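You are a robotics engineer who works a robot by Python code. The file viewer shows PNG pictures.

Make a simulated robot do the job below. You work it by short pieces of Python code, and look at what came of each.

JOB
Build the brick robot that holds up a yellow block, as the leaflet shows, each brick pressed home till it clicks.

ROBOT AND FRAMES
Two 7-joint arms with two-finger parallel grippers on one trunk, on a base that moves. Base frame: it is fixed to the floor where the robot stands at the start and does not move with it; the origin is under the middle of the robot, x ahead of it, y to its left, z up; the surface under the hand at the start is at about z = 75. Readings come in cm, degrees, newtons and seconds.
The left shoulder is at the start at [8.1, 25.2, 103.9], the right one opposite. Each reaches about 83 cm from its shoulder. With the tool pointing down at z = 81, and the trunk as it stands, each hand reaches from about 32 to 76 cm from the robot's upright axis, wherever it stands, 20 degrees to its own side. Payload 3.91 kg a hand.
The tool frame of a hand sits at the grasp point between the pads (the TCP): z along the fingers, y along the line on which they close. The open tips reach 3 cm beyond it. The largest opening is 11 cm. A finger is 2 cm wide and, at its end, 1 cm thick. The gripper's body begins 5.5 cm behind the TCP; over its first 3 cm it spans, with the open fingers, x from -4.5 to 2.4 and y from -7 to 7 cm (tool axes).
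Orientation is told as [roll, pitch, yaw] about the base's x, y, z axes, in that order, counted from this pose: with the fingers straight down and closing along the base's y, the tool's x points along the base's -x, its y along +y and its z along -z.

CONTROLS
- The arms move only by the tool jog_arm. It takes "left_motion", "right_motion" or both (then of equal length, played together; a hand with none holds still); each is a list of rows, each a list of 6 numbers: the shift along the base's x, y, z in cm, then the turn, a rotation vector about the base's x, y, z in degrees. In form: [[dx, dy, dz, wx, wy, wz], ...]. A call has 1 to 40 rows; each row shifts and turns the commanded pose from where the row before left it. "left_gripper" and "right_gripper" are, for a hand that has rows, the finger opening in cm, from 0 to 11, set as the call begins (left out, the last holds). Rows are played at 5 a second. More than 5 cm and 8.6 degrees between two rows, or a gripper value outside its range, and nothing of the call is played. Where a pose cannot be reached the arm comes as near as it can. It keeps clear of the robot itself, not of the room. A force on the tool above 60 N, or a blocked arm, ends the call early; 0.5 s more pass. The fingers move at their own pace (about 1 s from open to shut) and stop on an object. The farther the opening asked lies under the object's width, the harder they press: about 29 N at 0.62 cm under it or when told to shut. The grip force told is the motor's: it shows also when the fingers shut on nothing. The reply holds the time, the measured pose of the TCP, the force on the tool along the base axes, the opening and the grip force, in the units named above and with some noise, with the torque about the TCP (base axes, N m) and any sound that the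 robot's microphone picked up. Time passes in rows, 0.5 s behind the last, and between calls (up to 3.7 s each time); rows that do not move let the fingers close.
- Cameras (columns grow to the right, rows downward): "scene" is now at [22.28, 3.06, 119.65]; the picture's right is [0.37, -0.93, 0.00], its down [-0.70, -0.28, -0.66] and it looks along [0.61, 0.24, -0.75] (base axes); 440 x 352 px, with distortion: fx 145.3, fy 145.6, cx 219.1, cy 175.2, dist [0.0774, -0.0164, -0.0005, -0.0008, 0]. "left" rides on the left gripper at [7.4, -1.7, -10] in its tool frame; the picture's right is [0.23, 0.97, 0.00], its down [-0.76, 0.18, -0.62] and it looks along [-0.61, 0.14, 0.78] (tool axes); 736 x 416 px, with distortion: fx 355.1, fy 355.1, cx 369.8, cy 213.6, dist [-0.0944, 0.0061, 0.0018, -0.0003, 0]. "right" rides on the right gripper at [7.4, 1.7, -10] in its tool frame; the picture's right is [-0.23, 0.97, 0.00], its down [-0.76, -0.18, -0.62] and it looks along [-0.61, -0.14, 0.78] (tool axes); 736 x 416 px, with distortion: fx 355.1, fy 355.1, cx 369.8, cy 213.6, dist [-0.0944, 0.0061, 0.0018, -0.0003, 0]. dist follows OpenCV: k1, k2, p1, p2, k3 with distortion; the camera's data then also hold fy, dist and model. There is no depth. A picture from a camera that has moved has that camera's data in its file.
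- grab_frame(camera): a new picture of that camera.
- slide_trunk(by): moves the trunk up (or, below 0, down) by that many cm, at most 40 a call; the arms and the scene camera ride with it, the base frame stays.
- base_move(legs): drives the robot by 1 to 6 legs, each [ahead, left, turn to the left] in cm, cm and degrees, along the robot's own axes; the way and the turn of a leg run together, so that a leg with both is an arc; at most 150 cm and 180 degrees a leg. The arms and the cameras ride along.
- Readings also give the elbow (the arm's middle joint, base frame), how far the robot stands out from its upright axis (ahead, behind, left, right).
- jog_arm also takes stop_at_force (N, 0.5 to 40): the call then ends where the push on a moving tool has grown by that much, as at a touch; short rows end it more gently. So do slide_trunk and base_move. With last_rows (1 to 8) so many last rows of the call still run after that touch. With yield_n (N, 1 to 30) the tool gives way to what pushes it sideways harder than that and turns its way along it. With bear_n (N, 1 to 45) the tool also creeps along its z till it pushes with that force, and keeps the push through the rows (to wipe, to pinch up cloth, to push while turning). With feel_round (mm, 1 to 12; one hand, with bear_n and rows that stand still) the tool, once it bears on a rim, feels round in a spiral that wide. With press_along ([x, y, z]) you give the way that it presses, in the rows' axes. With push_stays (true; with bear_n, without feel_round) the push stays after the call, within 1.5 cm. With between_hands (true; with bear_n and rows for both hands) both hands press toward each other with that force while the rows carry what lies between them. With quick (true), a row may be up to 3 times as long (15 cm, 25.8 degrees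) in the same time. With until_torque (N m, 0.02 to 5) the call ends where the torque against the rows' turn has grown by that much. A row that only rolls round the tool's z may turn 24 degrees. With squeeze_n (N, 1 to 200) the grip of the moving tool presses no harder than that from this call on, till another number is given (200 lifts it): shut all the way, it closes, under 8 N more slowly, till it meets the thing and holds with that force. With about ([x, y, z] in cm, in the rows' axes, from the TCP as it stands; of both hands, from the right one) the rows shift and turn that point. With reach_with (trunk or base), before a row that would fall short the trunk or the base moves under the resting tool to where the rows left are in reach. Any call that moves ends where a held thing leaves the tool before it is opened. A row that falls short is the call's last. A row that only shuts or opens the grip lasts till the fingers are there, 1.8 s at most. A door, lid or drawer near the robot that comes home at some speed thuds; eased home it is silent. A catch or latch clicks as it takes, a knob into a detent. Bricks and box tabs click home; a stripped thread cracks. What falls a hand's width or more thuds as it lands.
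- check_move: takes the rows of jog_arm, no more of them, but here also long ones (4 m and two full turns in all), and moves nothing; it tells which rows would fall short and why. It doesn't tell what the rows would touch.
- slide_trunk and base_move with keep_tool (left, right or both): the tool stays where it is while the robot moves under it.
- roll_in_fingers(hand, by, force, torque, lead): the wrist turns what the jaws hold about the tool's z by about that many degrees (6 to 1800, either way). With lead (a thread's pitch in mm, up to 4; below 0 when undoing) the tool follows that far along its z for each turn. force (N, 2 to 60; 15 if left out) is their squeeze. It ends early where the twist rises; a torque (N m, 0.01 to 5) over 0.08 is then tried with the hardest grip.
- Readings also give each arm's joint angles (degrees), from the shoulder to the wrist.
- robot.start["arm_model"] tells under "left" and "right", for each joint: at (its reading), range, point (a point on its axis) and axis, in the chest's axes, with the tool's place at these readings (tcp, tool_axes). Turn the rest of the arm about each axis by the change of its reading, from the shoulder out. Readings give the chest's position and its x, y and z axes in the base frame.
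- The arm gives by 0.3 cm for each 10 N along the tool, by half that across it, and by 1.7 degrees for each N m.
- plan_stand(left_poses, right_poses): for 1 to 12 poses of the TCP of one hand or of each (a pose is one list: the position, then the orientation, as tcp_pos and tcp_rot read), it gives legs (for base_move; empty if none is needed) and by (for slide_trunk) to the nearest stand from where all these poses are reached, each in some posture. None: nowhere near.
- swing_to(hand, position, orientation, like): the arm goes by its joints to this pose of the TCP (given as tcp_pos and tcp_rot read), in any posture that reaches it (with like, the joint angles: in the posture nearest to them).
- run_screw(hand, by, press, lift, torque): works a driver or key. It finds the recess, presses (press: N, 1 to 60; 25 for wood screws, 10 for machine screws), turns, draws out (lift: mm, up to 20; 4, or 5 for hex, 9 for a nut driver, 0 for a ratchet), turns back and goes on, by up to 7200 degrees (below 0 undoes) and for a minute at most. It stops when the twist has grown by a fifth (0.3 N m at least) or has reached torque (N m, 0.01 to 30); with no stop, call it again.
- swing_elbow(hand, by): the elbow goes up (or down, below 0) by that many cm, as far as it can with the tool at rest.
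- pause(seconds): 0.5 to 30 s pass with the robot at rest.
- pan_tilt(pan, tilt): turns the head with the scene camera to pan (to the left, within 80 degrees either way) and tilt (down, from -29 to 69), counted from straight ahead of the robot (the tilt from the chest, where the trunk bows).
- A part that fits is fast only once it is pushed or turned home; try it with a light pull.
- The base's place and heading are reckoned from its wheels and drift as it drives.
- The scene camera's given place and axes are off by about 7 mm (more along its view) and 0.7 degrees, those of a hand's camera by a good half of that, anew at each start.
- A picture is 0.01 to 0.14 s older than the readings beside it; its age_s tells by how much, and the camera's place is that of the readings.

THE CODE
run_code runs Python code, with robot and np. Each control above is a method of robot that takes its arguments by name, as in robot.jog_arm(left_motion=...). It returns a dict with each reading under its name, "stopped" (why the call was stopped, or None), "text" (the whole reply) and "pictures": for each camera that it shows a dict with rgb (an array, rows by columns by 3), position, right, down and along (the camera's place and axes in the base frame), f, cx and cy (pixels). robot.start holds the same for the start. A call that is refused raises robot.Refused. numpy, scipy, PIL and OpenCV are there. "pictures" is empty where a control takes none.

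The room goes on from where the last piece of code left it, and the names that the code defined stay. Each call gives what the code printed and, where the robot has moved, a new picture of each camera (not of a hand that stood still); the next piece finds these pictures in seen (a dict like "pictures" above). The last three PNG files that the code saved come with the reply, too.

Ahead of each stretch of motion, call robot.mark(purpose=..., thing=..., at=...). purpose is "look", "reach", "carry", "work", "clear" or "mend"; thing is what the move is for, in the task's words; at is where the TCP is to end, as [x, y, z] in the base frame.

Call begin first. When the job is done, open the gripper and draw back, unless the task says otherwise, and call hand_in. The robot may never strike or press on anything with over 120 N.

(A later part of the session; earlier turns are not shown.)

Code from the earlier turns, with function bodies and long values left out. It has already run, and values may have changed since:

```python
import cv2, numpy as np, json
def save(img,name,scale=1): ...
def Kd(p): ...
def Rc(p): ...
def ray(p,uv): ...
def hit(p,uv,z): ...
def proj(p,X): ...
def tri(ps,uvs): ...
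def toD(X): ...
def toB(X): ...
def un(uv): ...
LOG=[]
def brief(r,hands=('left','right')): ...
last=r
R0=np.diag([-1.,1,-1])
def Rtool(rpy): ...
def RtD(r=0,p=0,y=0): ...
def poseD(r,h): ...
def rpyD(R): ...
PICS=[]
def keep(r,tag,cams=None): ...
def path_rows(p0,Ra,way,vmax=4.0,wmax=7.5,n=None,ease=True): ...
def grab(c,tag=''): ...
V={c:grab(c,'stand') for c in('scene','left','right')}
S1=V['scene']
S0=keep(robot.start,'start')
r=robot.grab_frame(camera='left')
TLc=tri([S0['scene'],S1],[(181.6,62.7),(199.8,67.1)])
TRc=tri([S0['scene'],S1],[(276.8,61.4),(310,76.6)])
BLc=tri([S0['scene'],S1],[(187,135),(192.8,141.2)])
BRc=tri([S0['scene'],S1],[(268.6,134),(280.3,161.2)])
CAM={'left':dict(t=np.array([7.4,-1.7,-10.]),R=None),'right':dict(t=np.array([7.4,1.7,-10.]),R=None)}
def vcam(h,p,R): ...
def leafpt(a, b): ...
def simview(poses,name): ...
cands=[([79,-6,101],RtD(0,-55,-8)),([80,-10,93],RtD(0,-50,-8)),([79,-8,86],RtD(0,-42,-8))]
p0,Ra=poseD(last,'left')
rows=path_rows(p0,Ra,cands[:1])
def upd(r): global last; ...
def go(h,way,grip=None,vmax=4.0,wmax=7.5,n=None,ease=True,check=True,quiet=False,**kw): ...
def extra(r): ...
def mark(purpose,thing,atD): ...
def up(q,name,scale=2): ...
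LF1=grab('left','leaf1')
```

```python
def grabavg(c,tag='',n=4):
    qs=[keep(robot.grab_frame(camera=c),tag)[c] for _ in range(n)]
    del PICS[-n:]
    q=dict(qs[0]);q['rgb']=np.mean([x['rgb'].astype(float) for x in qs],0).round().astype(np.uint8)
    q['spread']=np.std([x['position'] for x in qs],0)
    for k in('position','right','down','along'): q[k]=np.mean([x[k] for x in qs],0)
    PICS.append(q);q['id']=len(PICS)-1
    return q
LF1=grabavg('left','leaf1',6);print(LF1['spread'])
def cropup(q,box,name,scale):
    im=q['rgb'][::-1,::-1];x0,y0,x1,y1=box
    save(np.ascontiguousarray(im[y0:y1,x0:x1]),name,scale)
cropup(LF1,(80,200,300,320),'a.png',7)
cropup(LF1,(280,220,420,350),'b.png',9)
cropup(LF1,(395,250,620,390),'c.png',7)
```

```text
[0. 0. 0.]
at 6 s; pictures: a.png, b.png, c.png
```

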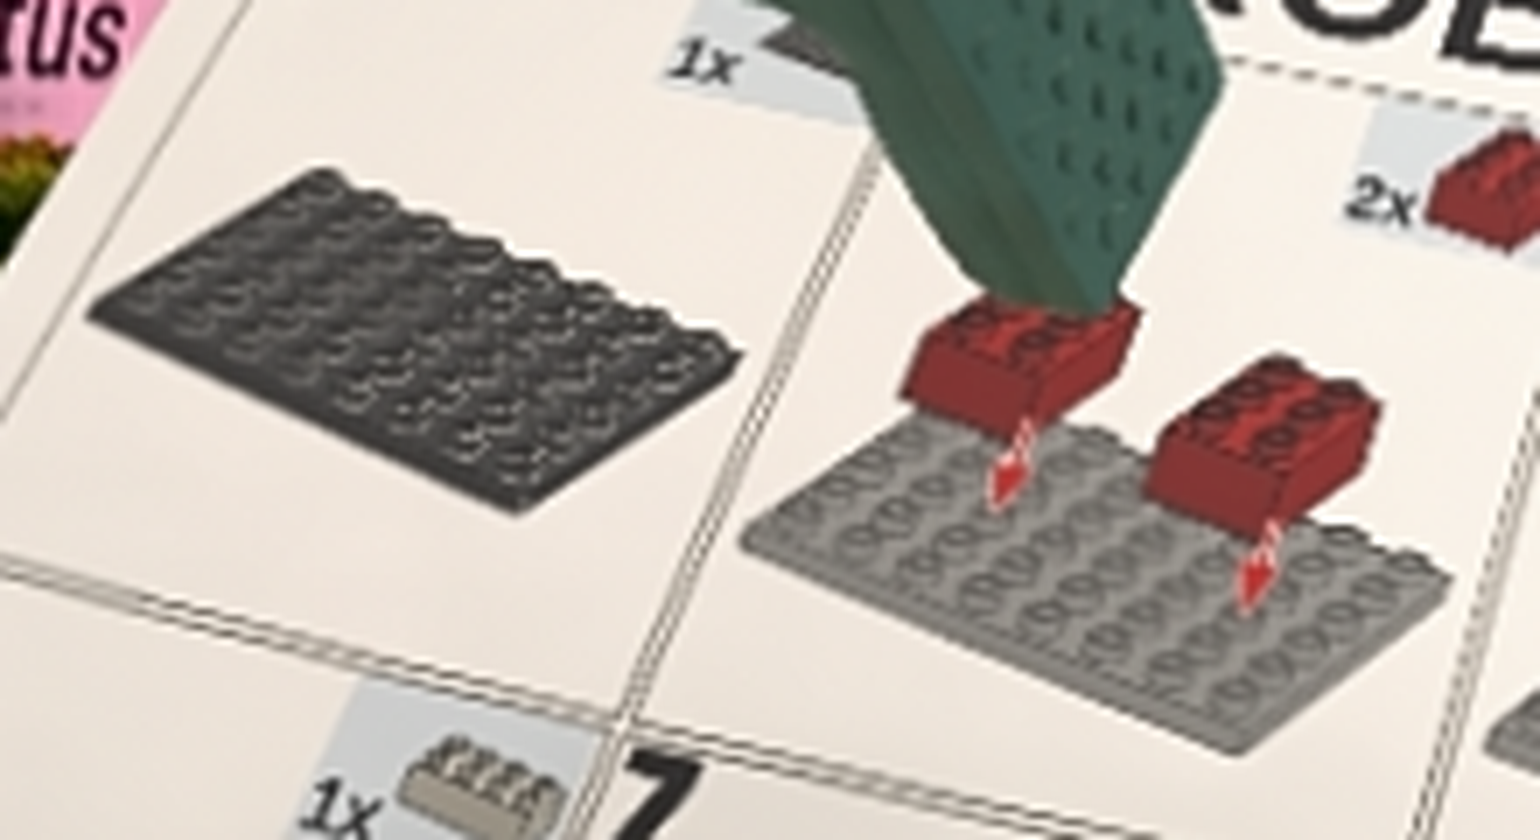

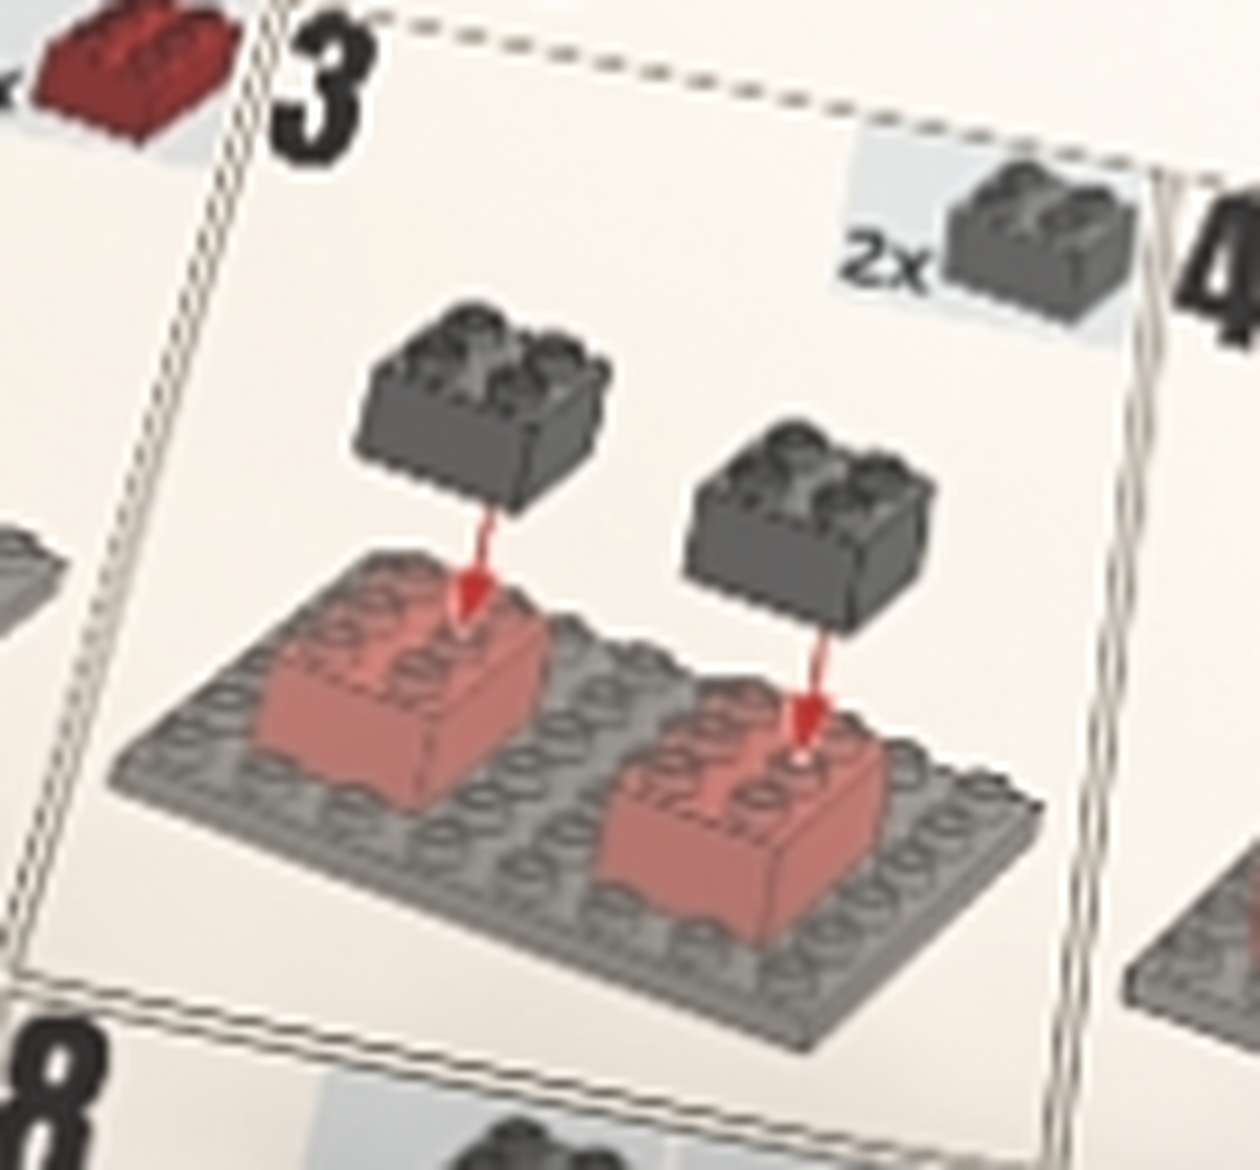

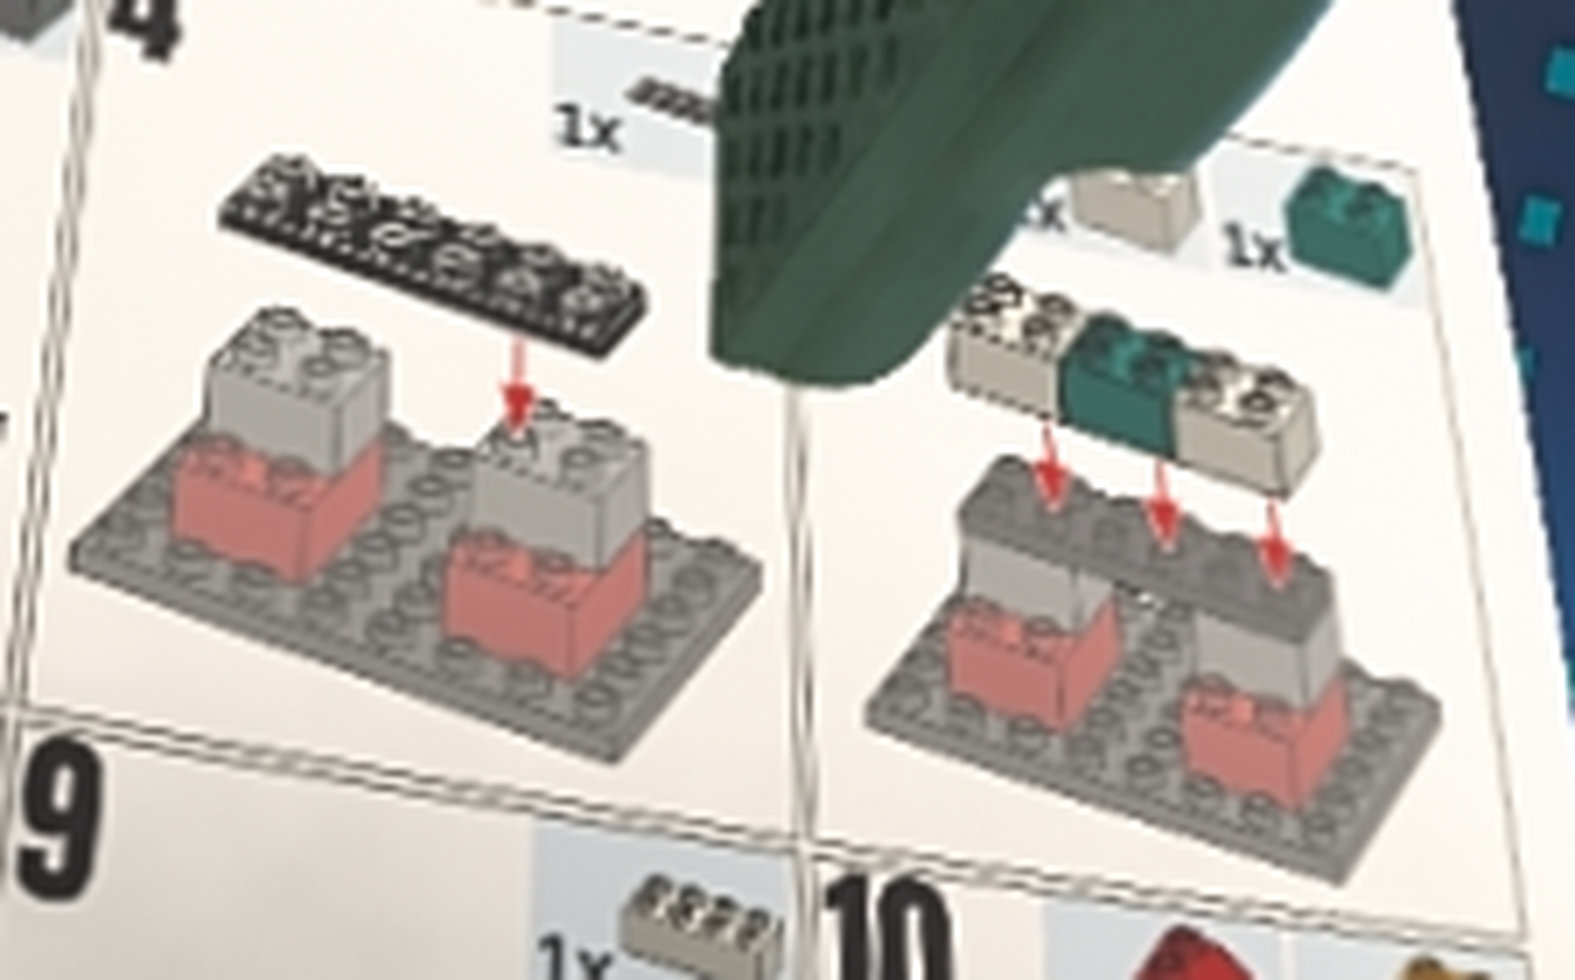

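```python
mark('look','the leaflet',[84,-9.5,93])
go('left',[([84,-9.5,93],RtD(0,-53,-8))])
LF2=grabavg('left','leaf2',6);up(LF2,'lf2.png')
```

```text
t=7.0 stopped=None
 left: D[83.87 -9.58 93.36] rot[0.2, -53.1, 13.9] F[0.4, 0.6, -0.2] T[0.02, 0.01, 0.0] gap 11.0 grip 0.2 q[-35.8, 145.0, 63.6, 96.9, 51.5, -47.1, 76.3]
  >> left joints allow a turn about the tool's z of: [250.0, -110.0]
at 7 s; pictures: scene, left, lf2.png
```

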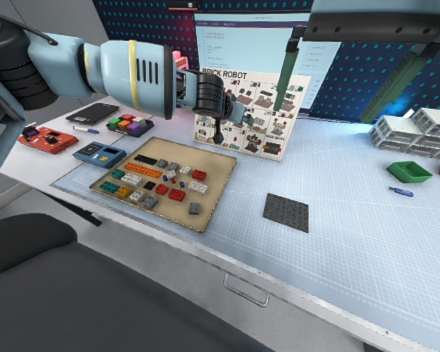

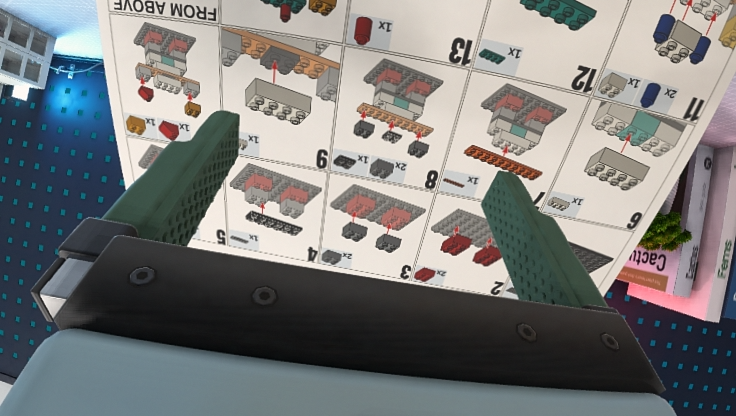

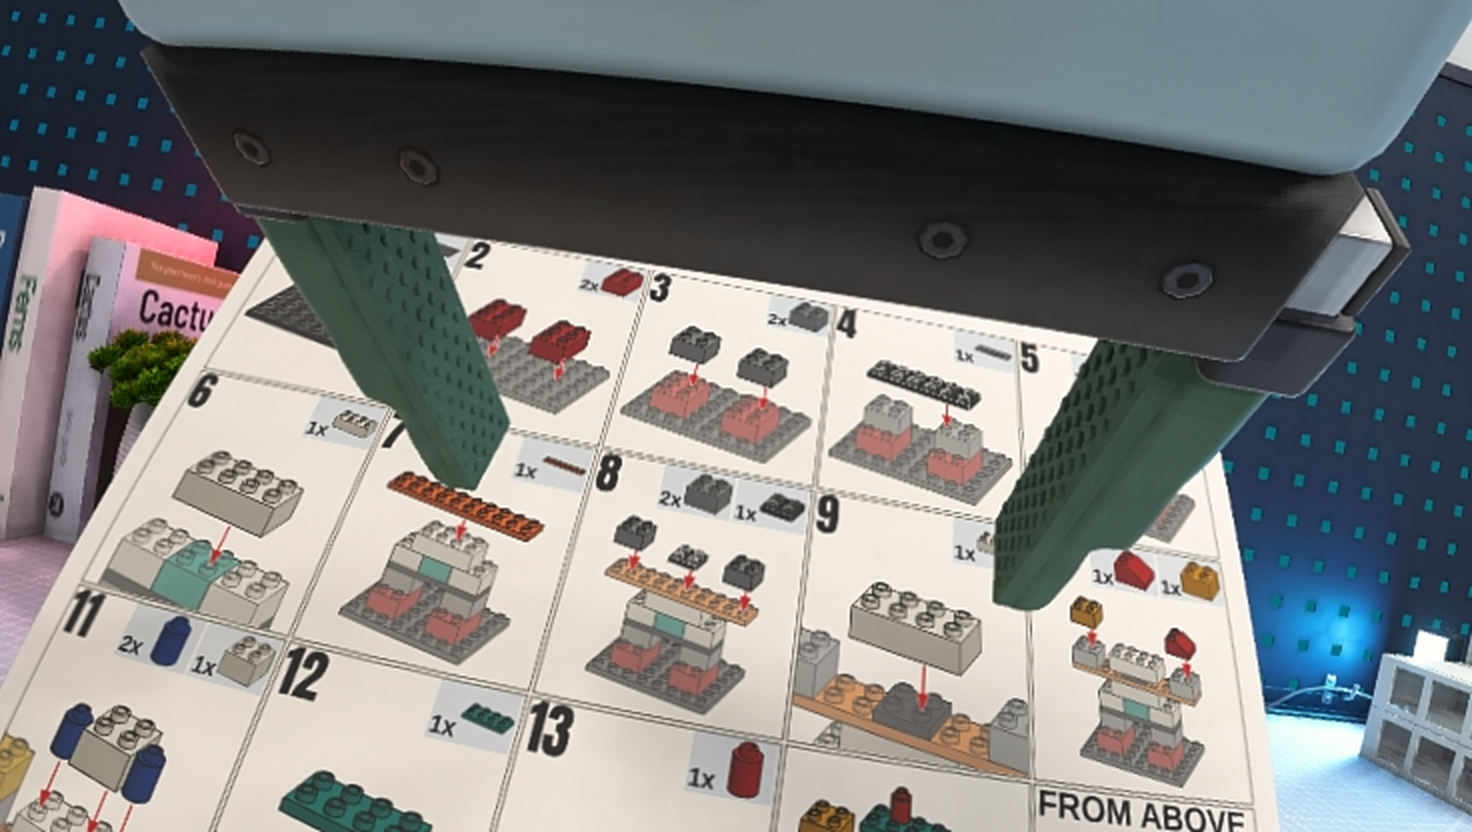

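```python
cropup(LF2,(30,180,300,340),'a.png',6)
cropup(LF2,(280,225,520,395),'b.png',6.5)
cropup(LF2,(515,270,635,400),'c.png',9)
```

```text
at 7 s; pictures: a.png, b.png, c.png
```

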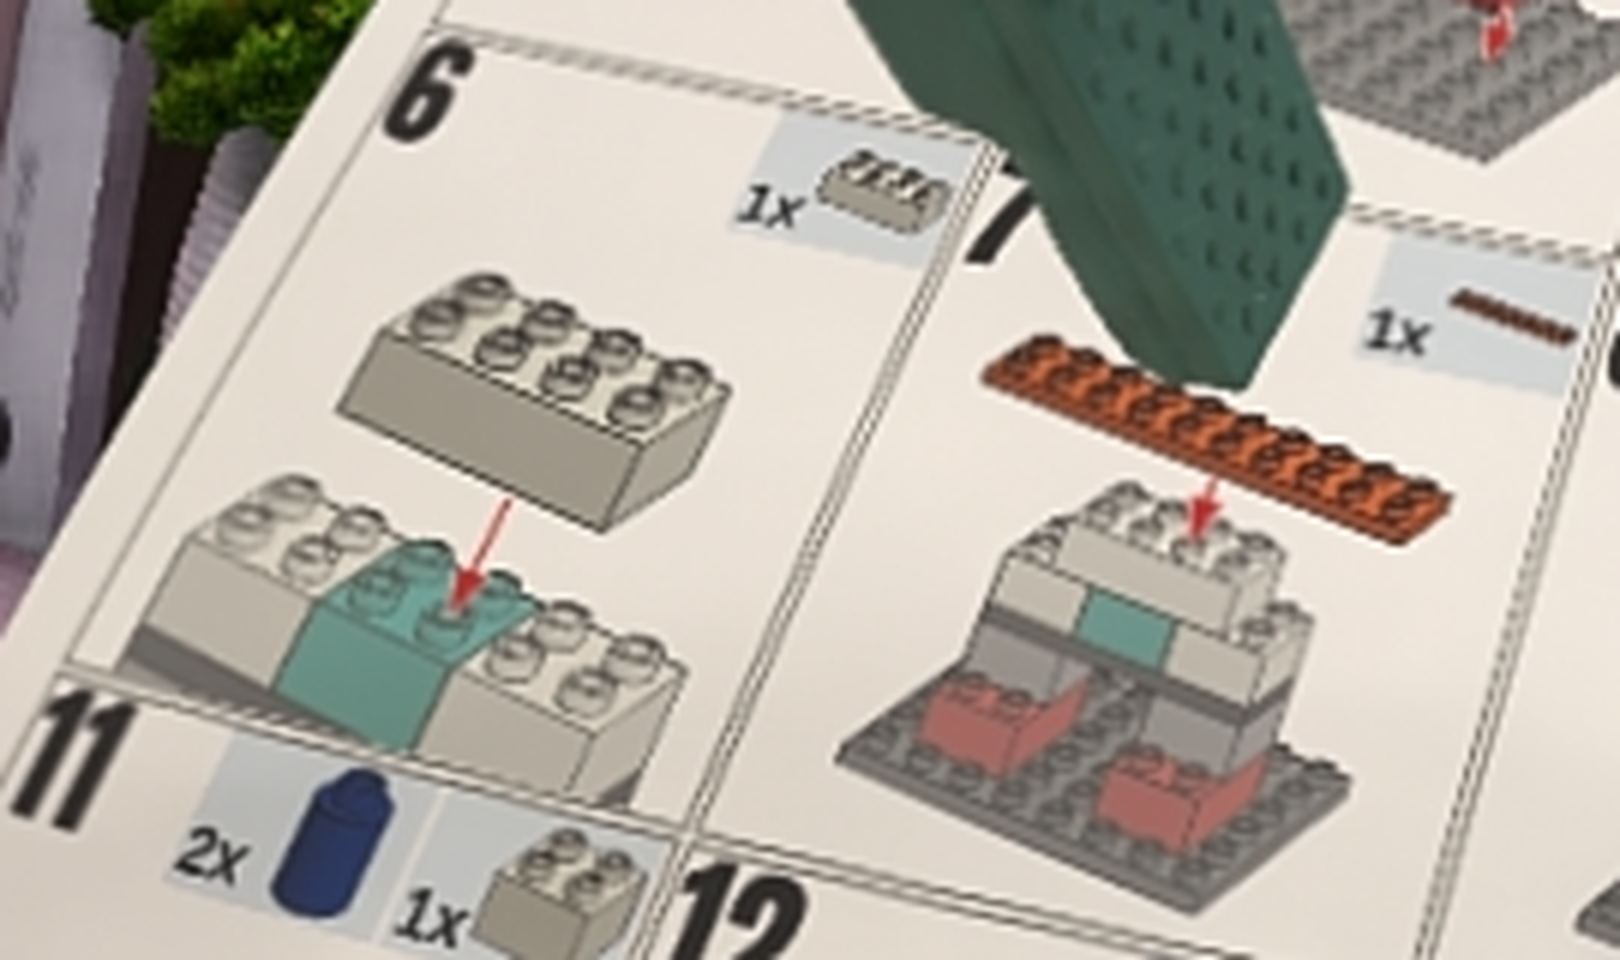

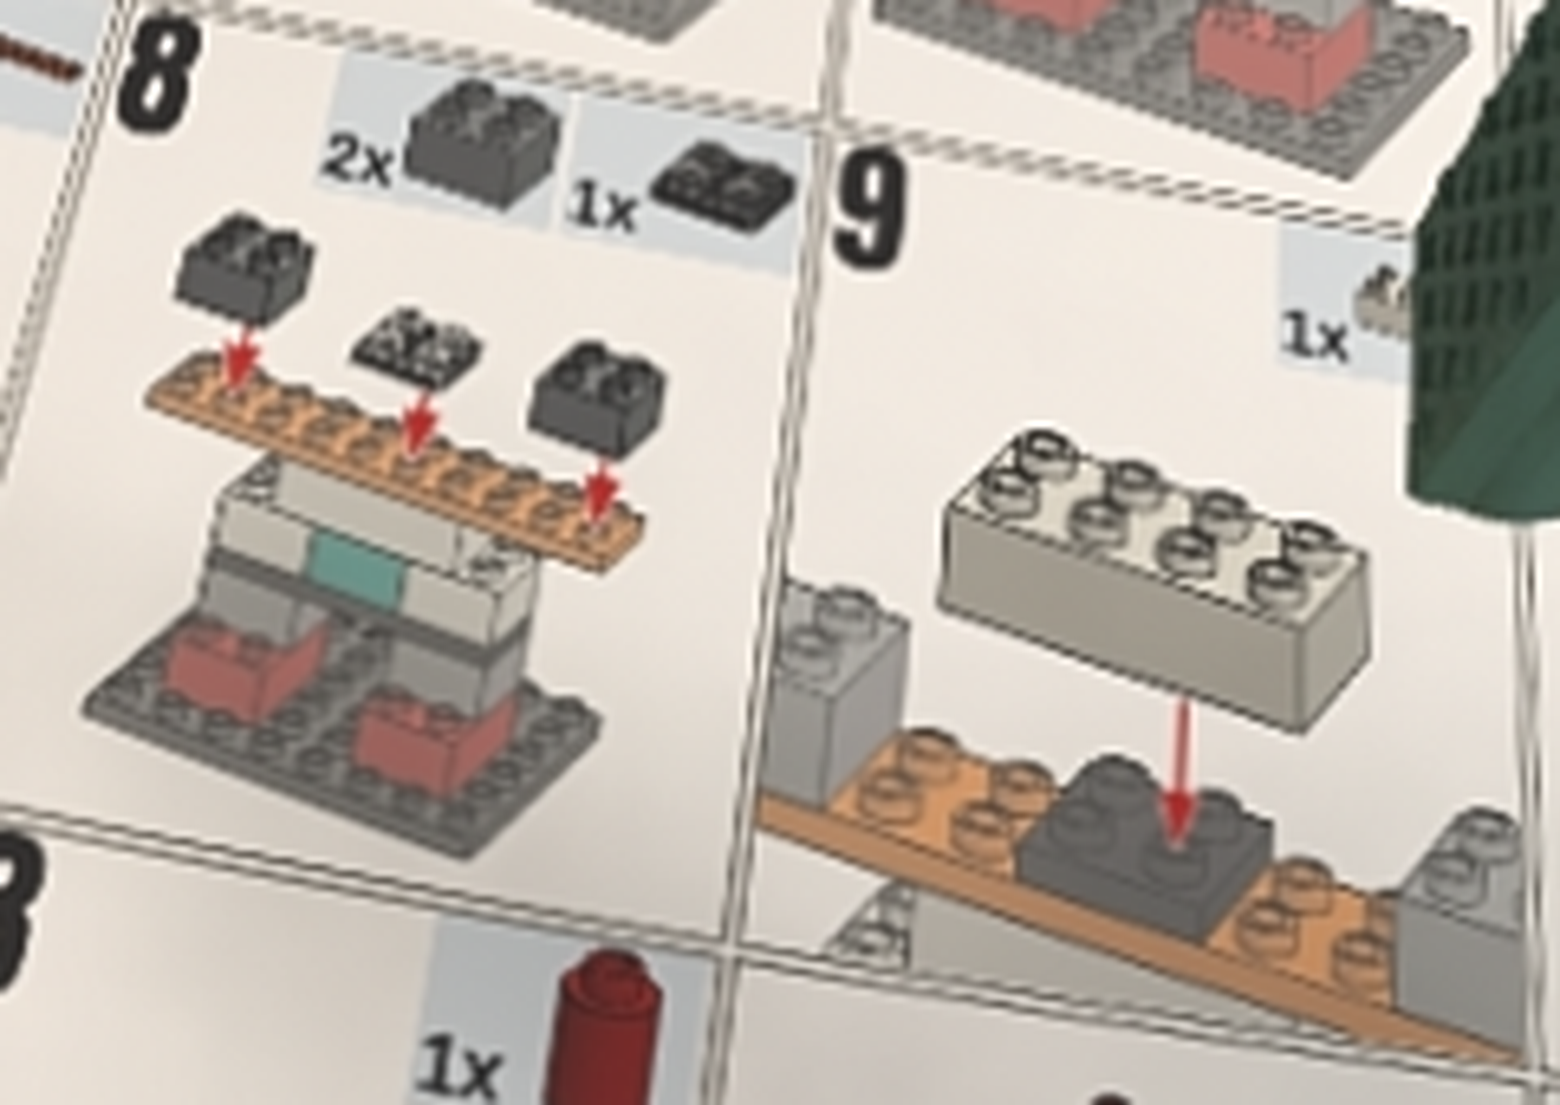

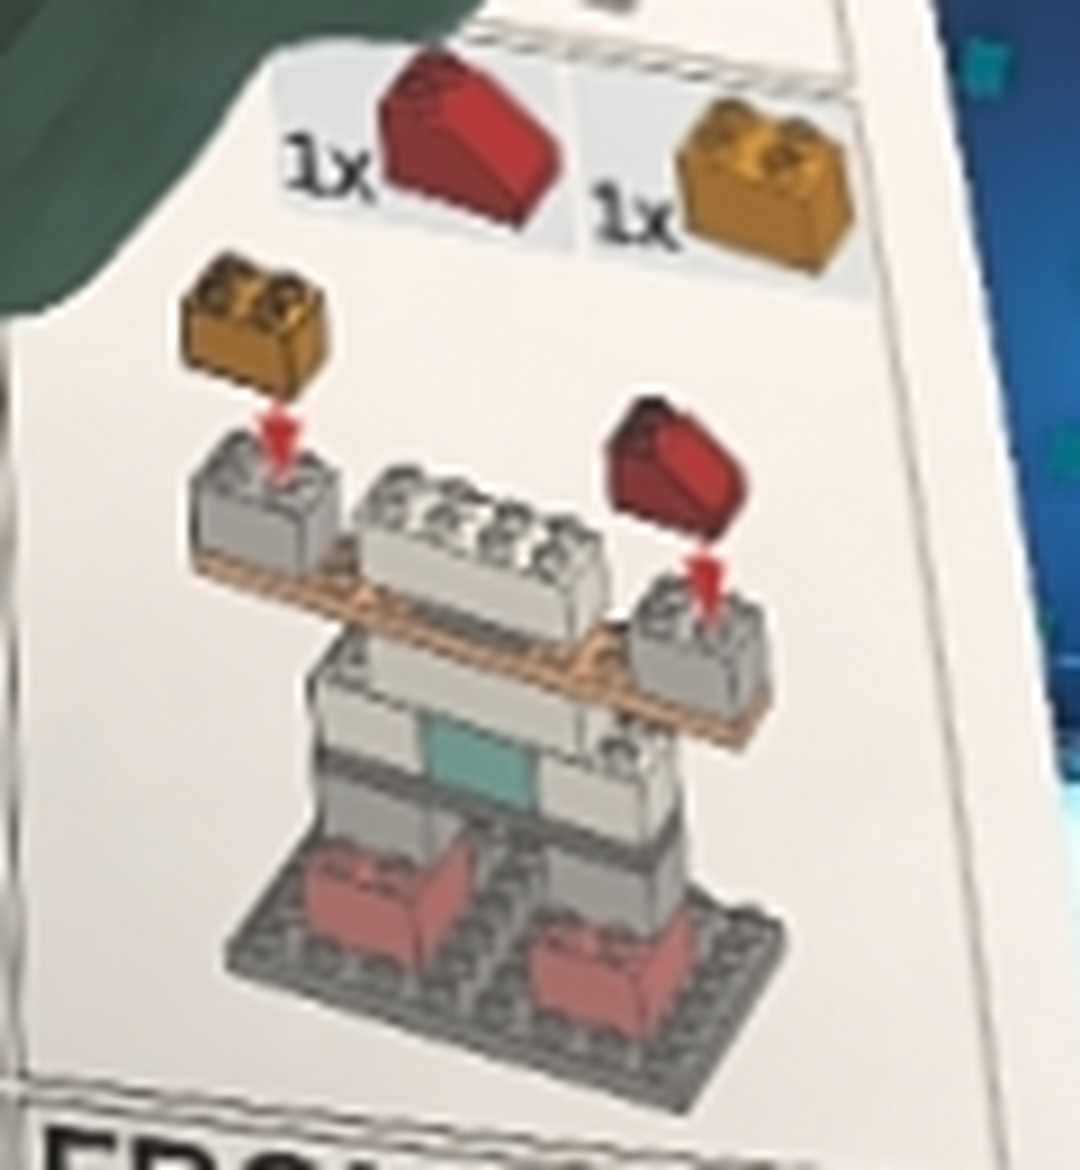

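```python
mark('look','the leaflet',[81,-9.5,87.5])
go('left',[([81,-9.5,87.5],RtD(0,-42,-10))])
LF3=grabavg('left','leaf3',6);up(LF3,'lf3.png')
```

```text
t=7.8 stopped=None
 left: D[81.15 -9.5  87.36] rot[-0.4, -41.8, 12.3] F[-1.4, 0.1, -0.9] T[-0.02, -0.02, -0.02] gap 11.0 grip 0.0 q[-40.7, 144.4, 64.8, 97.4, 60.7, -49.2, 67.9]
  >> left joints allow a turn about the tool's z of: [240.0, -120.0]
at 8 s; pictures: scene, left, lf3.png
```

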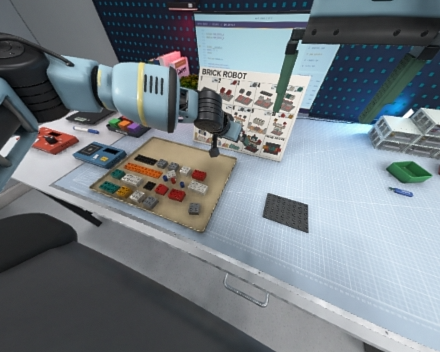

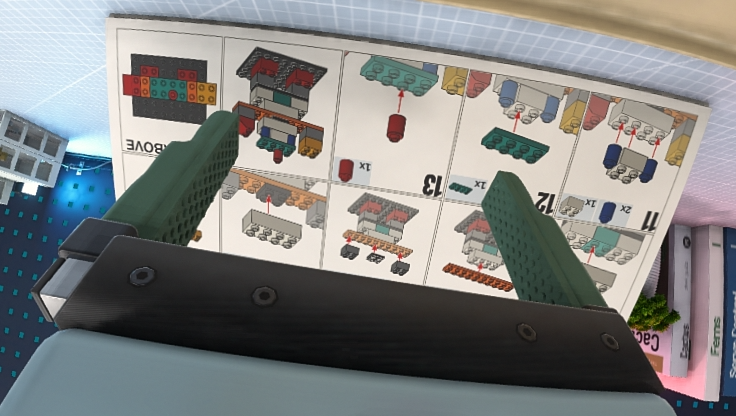

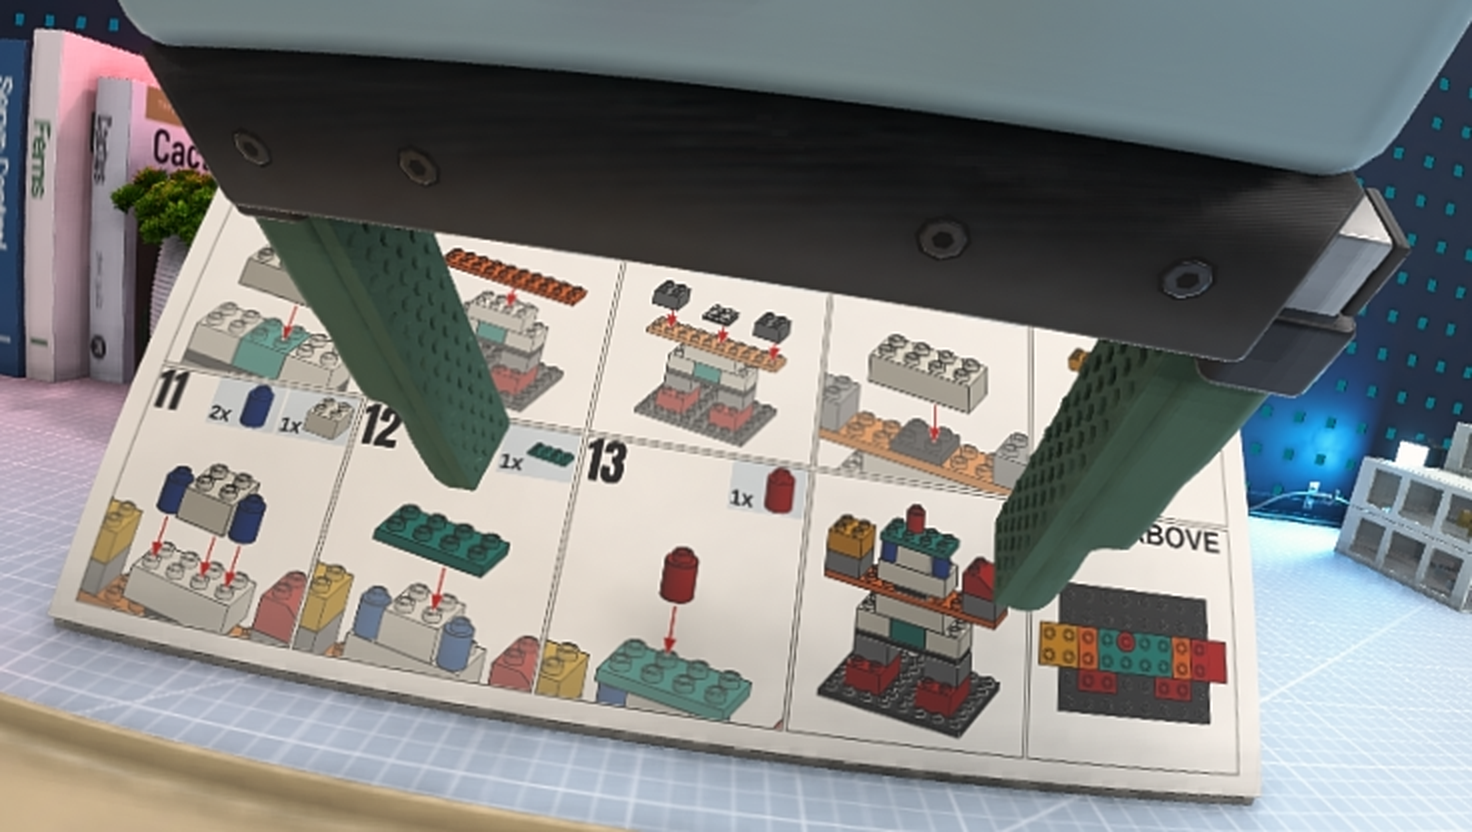

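```python
cropup(LF3,(30,180,290,360),'a.png',6)
cropup(LF3,(260,215,410,375),'b.png',7)
cropup(LF3,(400,240,625,385),'c.png',7)
```

```text
at 8 s; pictures: a.png, b.png, c.png
```

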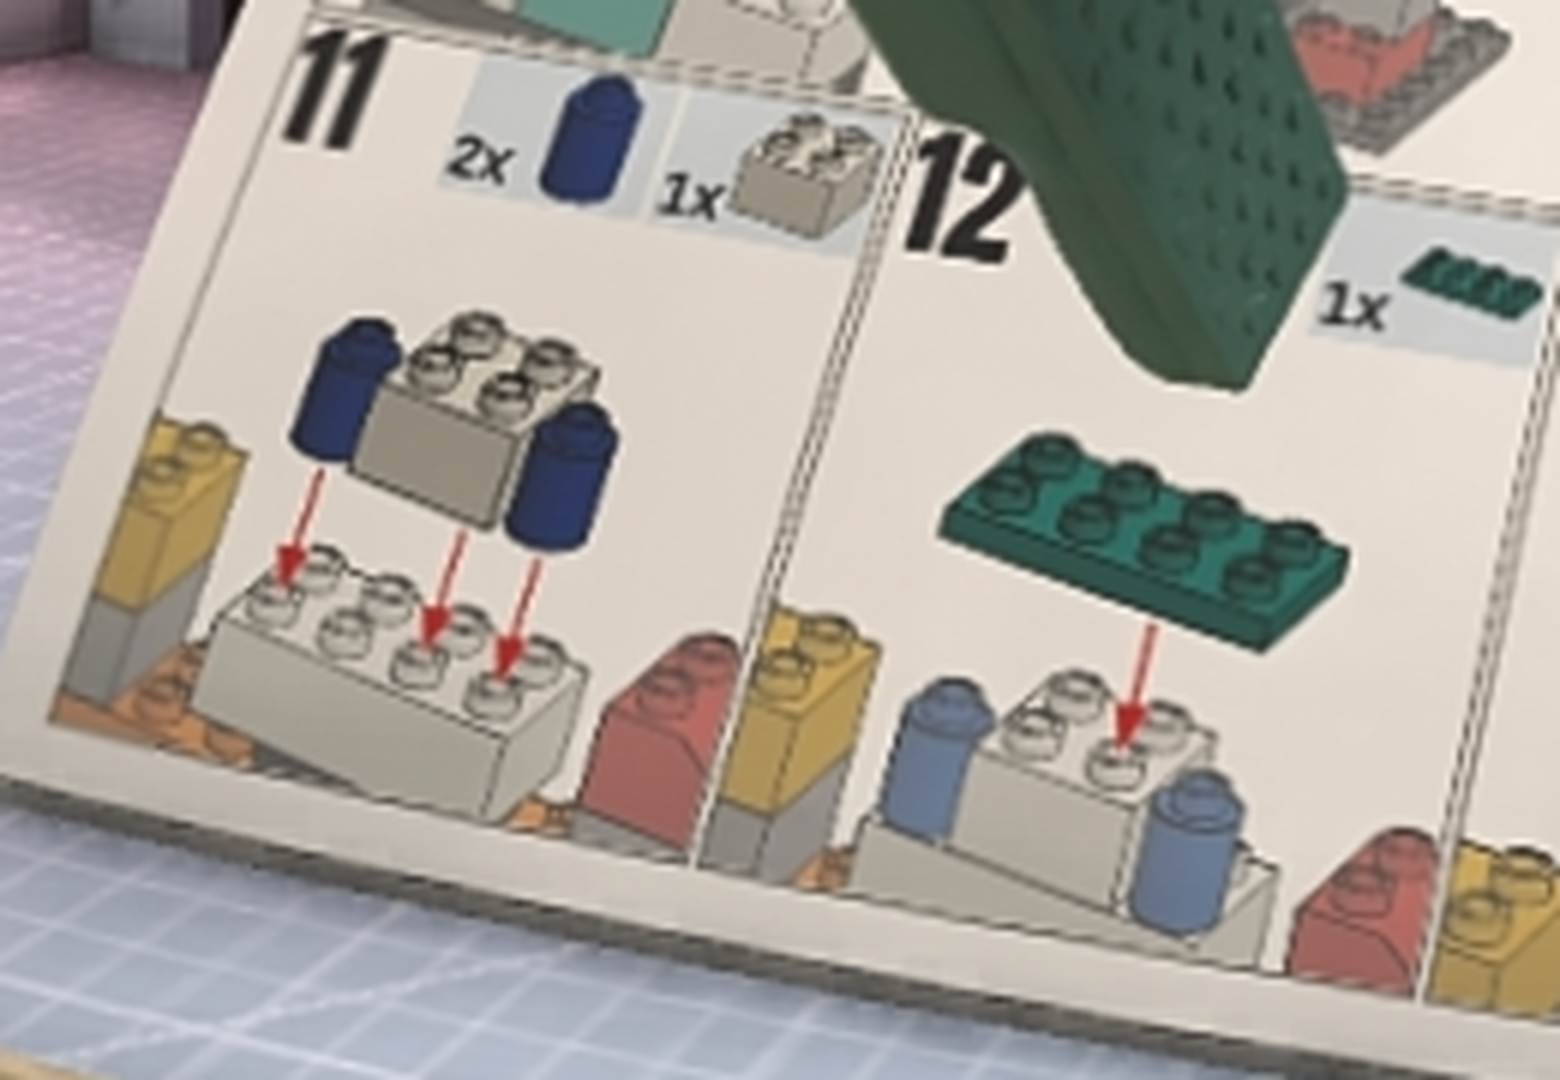

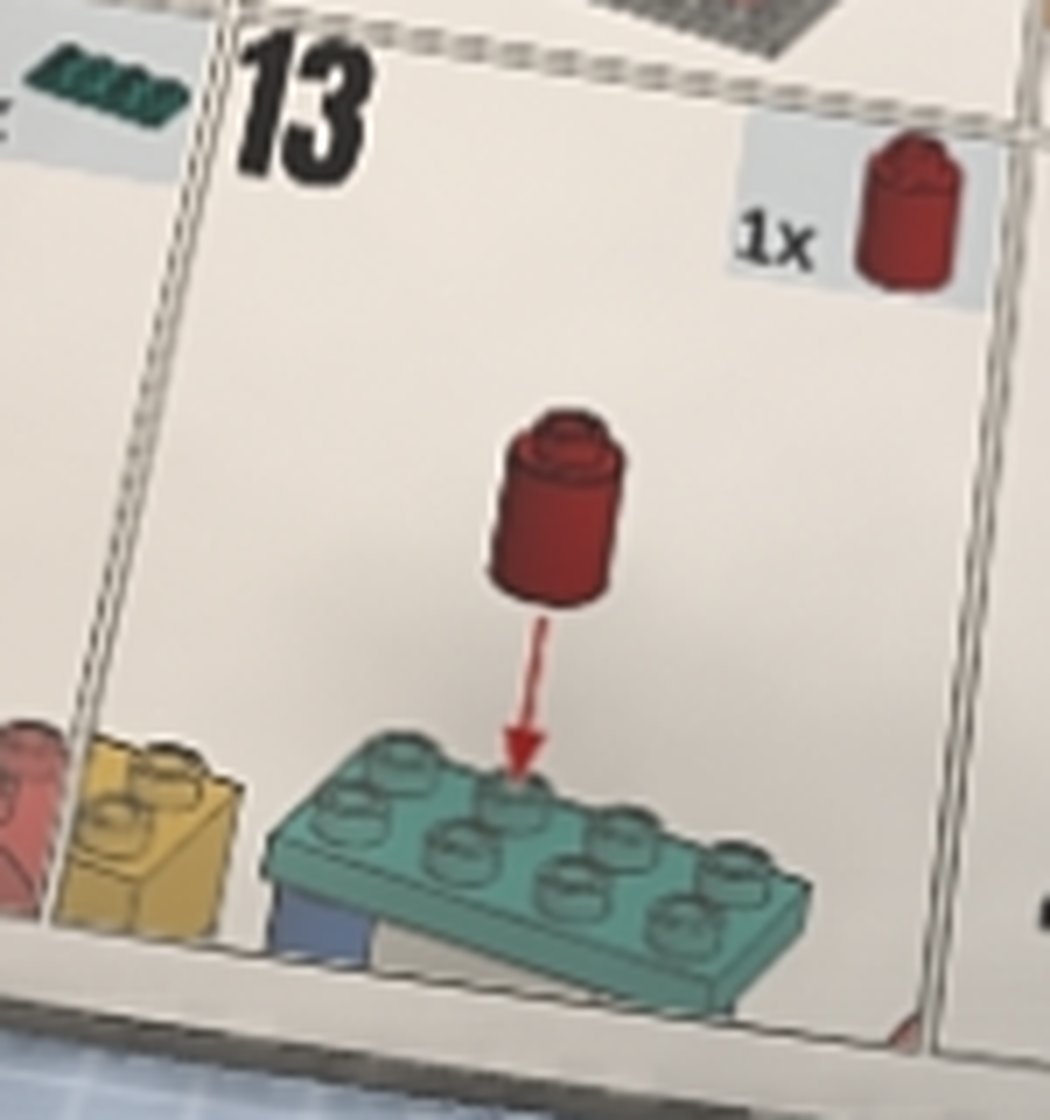

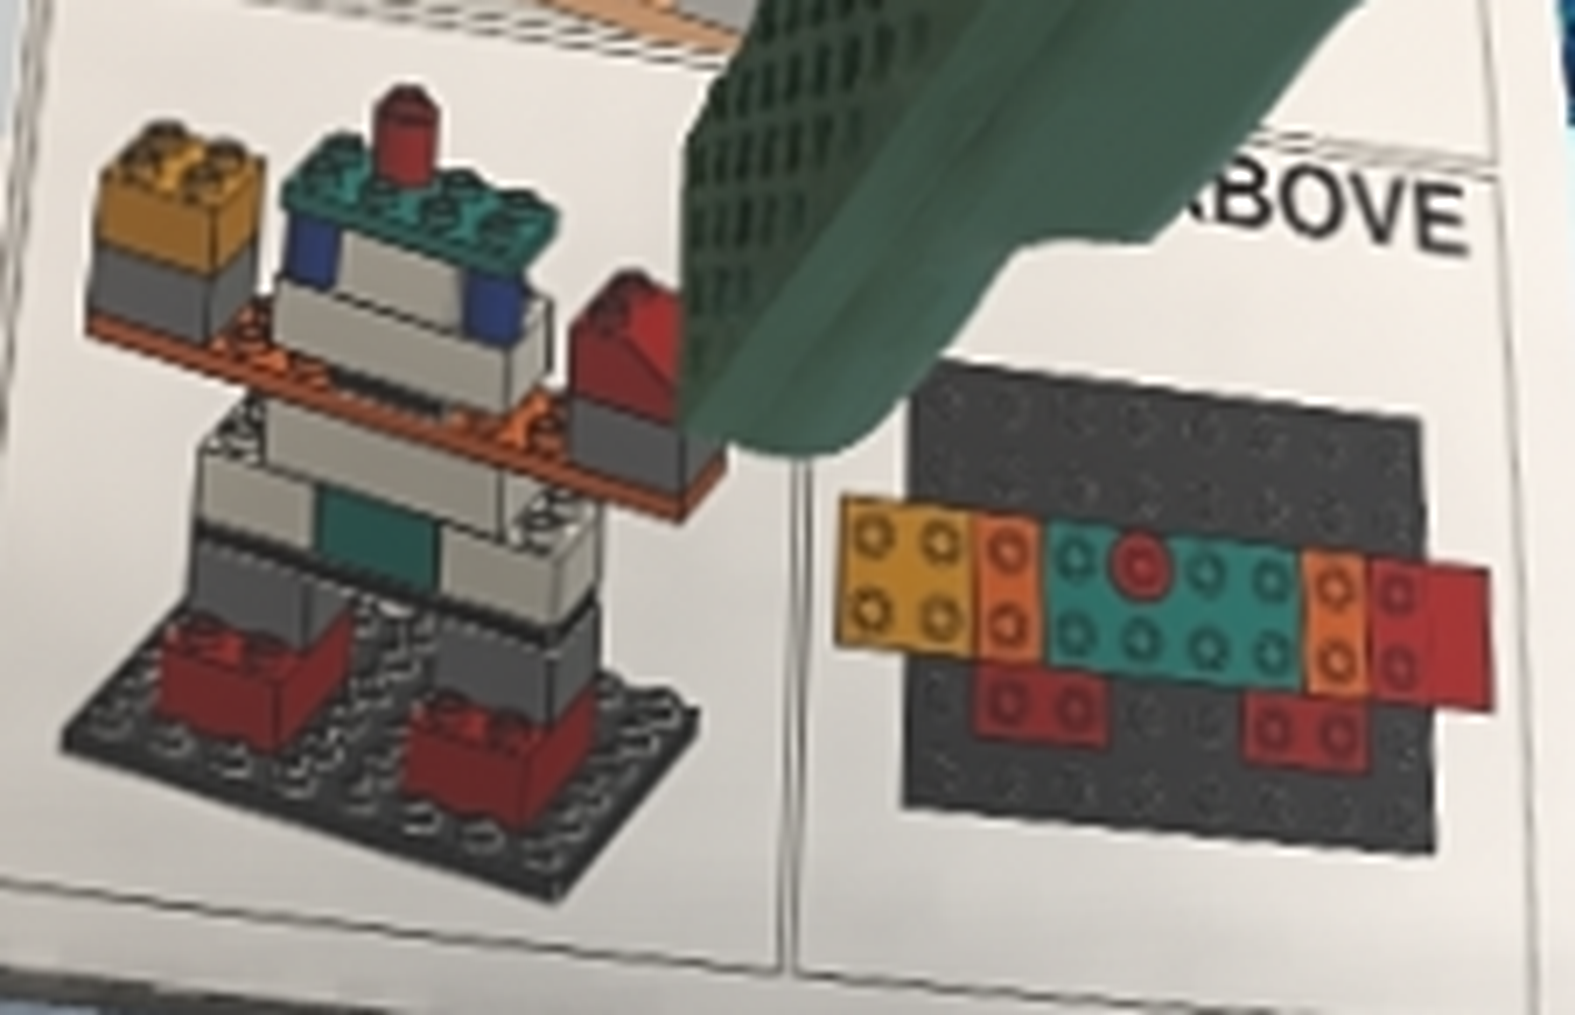

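```python
np.set_printoptions(precision=3,suppress=True,linewidth=170)
def camtool(q,h):
    R=Rc(q)@CAM0[h]['R'].T; return q['position']-R@CAM0[h]['t'],R
CAM0={}
for h,sg in(('left',1),('right',-1)):
    q=robot.start['pictures'][h]
    CAM0[h]=dict(t=np.array([7.4,-1.7*sg,-10.]),R=R0.T@Rc(q))
for q,r in zip((LF1,LF2,LF3),LOG):
    p,R=camtool(q,'left');p2,R2=poseD(r,'left');print(p,rpyD(R),'|',p2,rpyD(R2))
for i in range(2):
    r=upd(robot.pause(seconds=0.5));p2,R2=poseD(r,'left');q=grab('left');p,R=camtool(q,'left')
    print(r['time'],p,rpyD(R),'|',p2,rpyD(R2),r['left_joint angles'],r['chest position'])
    p2,R2=poseD(r,'right');q=grab('right');p,R=camtool(q,'right')
    print('   R',p,rpyD(R),'|',p2,rpyD(R2),r['right_joint angles'])
print(r['text'])
```

```text
[ 85.863  -9.165 100.131] [  0.05  -54.833  -8.143] | [ 85.991  -8.998 100.01 ] [ -0.2 -54.9  -7.8]
[83.796 -9.713 93.255] [  0.314 -53.036  -8.421] | [83.87  -9.576 93.36 ] [  0.2 -53.1  -8.1]
[81.102 -9.651 87.4  ] [ -0.221 -41.88   -9.785] | [81.15  -9.501 87.36 ] [ -0.4 -41.8  -9.7]
8.3 [81.105 -9.608 87.45 ] [ -0.225 -41.88   -9.729] | [81.152 -9.47  87.4  ] [ -0.4 -41.8  -9.6] [-40.6, 144.4, 64.8, 97.4, 60.8, -49.2, 67.9] [29.17, -16.94, 104.62]
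   R [ 63.965 -28.878 109.545] [0.095 0.015 0.203] | [ 64.071 -28.895 109.41 ] [0.  0.  0.1] [143.4, 10.5, -72.8, 77.8, -74.1, 113.5, -106.4]
8.8 [80.974 -9.679 87.331] [ -0.028 -41.726  -9.905] | [81.109 -9.495 87.35 ] [ -0.4 -41.8  -9.6] [-40.6, 144.4, 64.8, 97.4, 60.8, -49.2, 67.9] [29.17, -16.94, 104.62]
   R [ 63.958 -28.874 109.557] [0.084 0.003 0.213] | [ 64.065 -28.882 109.41 ] [0.  0.  0.1] [143.4, 10.5, -72.8, 77.8, -74.1, 113.5, -106.4]
time: 8.8
left_tcp_pos: [78.76, 21.58, 87.35]
left_tcp_rot: [-0.4, -41.8, 12.4]
left_ft_force: [0.3, 0.4, -0.1]
left_mean force: [0.09, 0.12, 0.2]
left_torque: [0.0, -0.02, 0.02]
left_finger_gap: 11.0
left_grip_force: 0.1
left_joint angles: [-40.6, 144.4, 64.8, 97.4, 60.8, -49.2, 67.9]
left_elbow: [40.5, 33.59, 109.97]
right_tcp_pos: [70.22, -2.78, 109.41]
right_tcp_rot: [0.0, 0.0, 22.1]
right_ft_force: [-1.0, 0.3, 0.1]
right_mean force: [0.02, -0.58, -0.04]
right_torque: [-0.03, -0.01, 0.0]
right_finger_gap: 11.0
right_grip_force: 0.1
right_joint angles: [143.4, 10.5, -72.8, 77.8, -74.1, 113.5, -106.4]
right_elbow: [70.16, -30.92, 115.47]
trunk travel left (down, up): [-29.5, 21.9]
robot x, y, heading: [23.15, -18.94, 22.3]
stands out: [70.7, 31.6, 50.1, 35.8]
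chest position: [29.17, -16.94, 104.62]
chest axes: [[0.7696, 0.3135, -0.5563], [-0.3772, 0.9261, 0.0], [0.5152, 0.2098, 0.831]]
head pan, tilt: [21.5, 48.8]
at 9 s; pictures: scene
```

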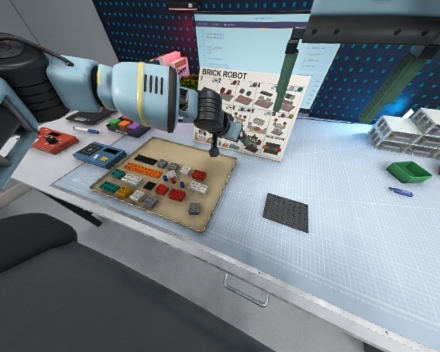

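```python
ls=[q for q in PICS if q['cam']=='left']
print([(q['id'],q['tag'],q['age_s']) for q in ls])
def g32(q): return cv2.cvtColor(q['rgb'],cv2.COLOR_RGB2GRAY).astype(np.float32)
for a,b in((ls[-3],ls[-2]),(ls[-2],ls[-1])):
    for box in((20,180,260,480),(20,120,110,240),(100,200,560,690)):
        y0,y1,x0,x1=box
        W=np.eye(2,3,dtype=np.float32)
        cv2.findTransformECC(g32(a)[y0:y1,x0:x1],g32(b)[y0:y1,x0:x1],W,cv2.MOTION_TRANSLATION)
        X=a['position']+ray(a,[((x0+x1)/2,(y0+y1)/2)])[0]*25
        print(W[:,2],proj(b,X)-proj(a,X))
for q in ls[-3:]: print(q['position'],q['right'],q['down'],q['along'])
```

```text
[(1, 'stand', 0.026), (5, 'start', 0.043), (6, 'leaf1', 0.049), (7, 'leaf1', 0.049), (8, 'leaf2', 0.051), (9, 'leaf3', 0.019), (10, '', 0.03), (12, '', 0.041)]
[-0.578 -0.669] [[-0.635 -0.794]]
[-0.387 -0.648] [[-0.607 -0.943]]
[-0.863 -0.594] [[-0.875 -0.86 ]]
[-0.033 -0.323] [[0.409 3.092]]
[-0.05  -0.295] [[1.301 3.998]]
[-0.026 -0.268] [[-0.646  2.374]]
[68.808 -9.217 89.91 ] [ 0.001  0.988 -0.156] [0.18  0.153 0.972] [ 0.984 -0.029 -0.178]
[68.81  -9.185 89.96 ] [-0.     0.988 -0.156] [0.18  0.153 0.972] [ 0.984 -0.028 -0.178]
[68.685 -9.254 89.87 ] [ 0.     0.988 -0.153] [0.182 0.15  0.972] [ 0.983 -0.028 -0.18 ]
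at 9 s; pictures: none, as the robot has not moved
```

```python
def rect(q,u0,u1,v0,v1,z,s=30,interp=cv2.INTER_CUBIC):
    """top-down picture: up=+u, left=+v"""
    H=int(round((u1-u0)*s));W=int(round((v1-v0)*s))
    uu,vv=np.meshgrid(u1-(np.arange(H)+.5)/s,v1-(np.arange(W)+.5)/s,indexing='ij')
    X=np.stack([uu,vv,np.full_like(uu,z)],-1).reshape(-1,3)
    m=projf(q,X).reshape(H,W,2).astype(np.float32)
    return cv2.remap(q['rgb'],m[...,0],m[...,1],interp)
def projf(q,X):
    Xc=(np.asarray(X,float).reshape(-1,3)-q['position'])@Rc(q)
    z=np.maximum(Xc[:,2],1e-3);x=Xc[:,0]/z;y=Xc[:,1]/z;k1,k2,p1,p2,k3=q['dist'];r2=np.minimum(x*x+y*y,3.0)
    g=1+k1*r2+k2*r2*r2
    xd=x*g+2*p1*x*y+p2*(r2+2*x*x);yd=y*g+p1*(r2+2*y*y)+2*p2*x*y
    return np.c_[q['f']*xd+q['cx'],q.get('fy',q['f'])*yd+q['cy']]
def grid(im,u0,u1,v0,v1,s,step=5):
    im=im.copy()
    for u in np.arange(np.ceil(u0/step)*step,u1,step):
        y=int((u1-u)*s);cv2.line(im,(0,y),(12,y),(255,0,255),1);cv2.putText(im,f'{u:g}',(14,y+4),0,0.45,(255,0,255),1)
    for v in np.arange(np.ceil(v0/step)*step,v1,step):
        x=int((v1-v)*s);cv2.line(im,(x,0),(x,12),(255,0,255),1);cv2.putText(im,f'{v:g}',(x-8,26),0,0.45,(255,0,255),1)
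        for u in np.arange(np.ceil(u0/step)*step,u1,step): cv2.drawMarker(im,(x,int((u1-u)*s)),(255,0,255),cv2.MARKER_CROSS,7,1)
    return im
for q,nm in((V['left'],'a.png'),(S0['left'],'b.png')):
    save(grid(rect(q,47,74,-14,32,77.2,32),47,74,-14,32,32),nm)
```

```text
at 9 s; pictures: a.png, b.png
```

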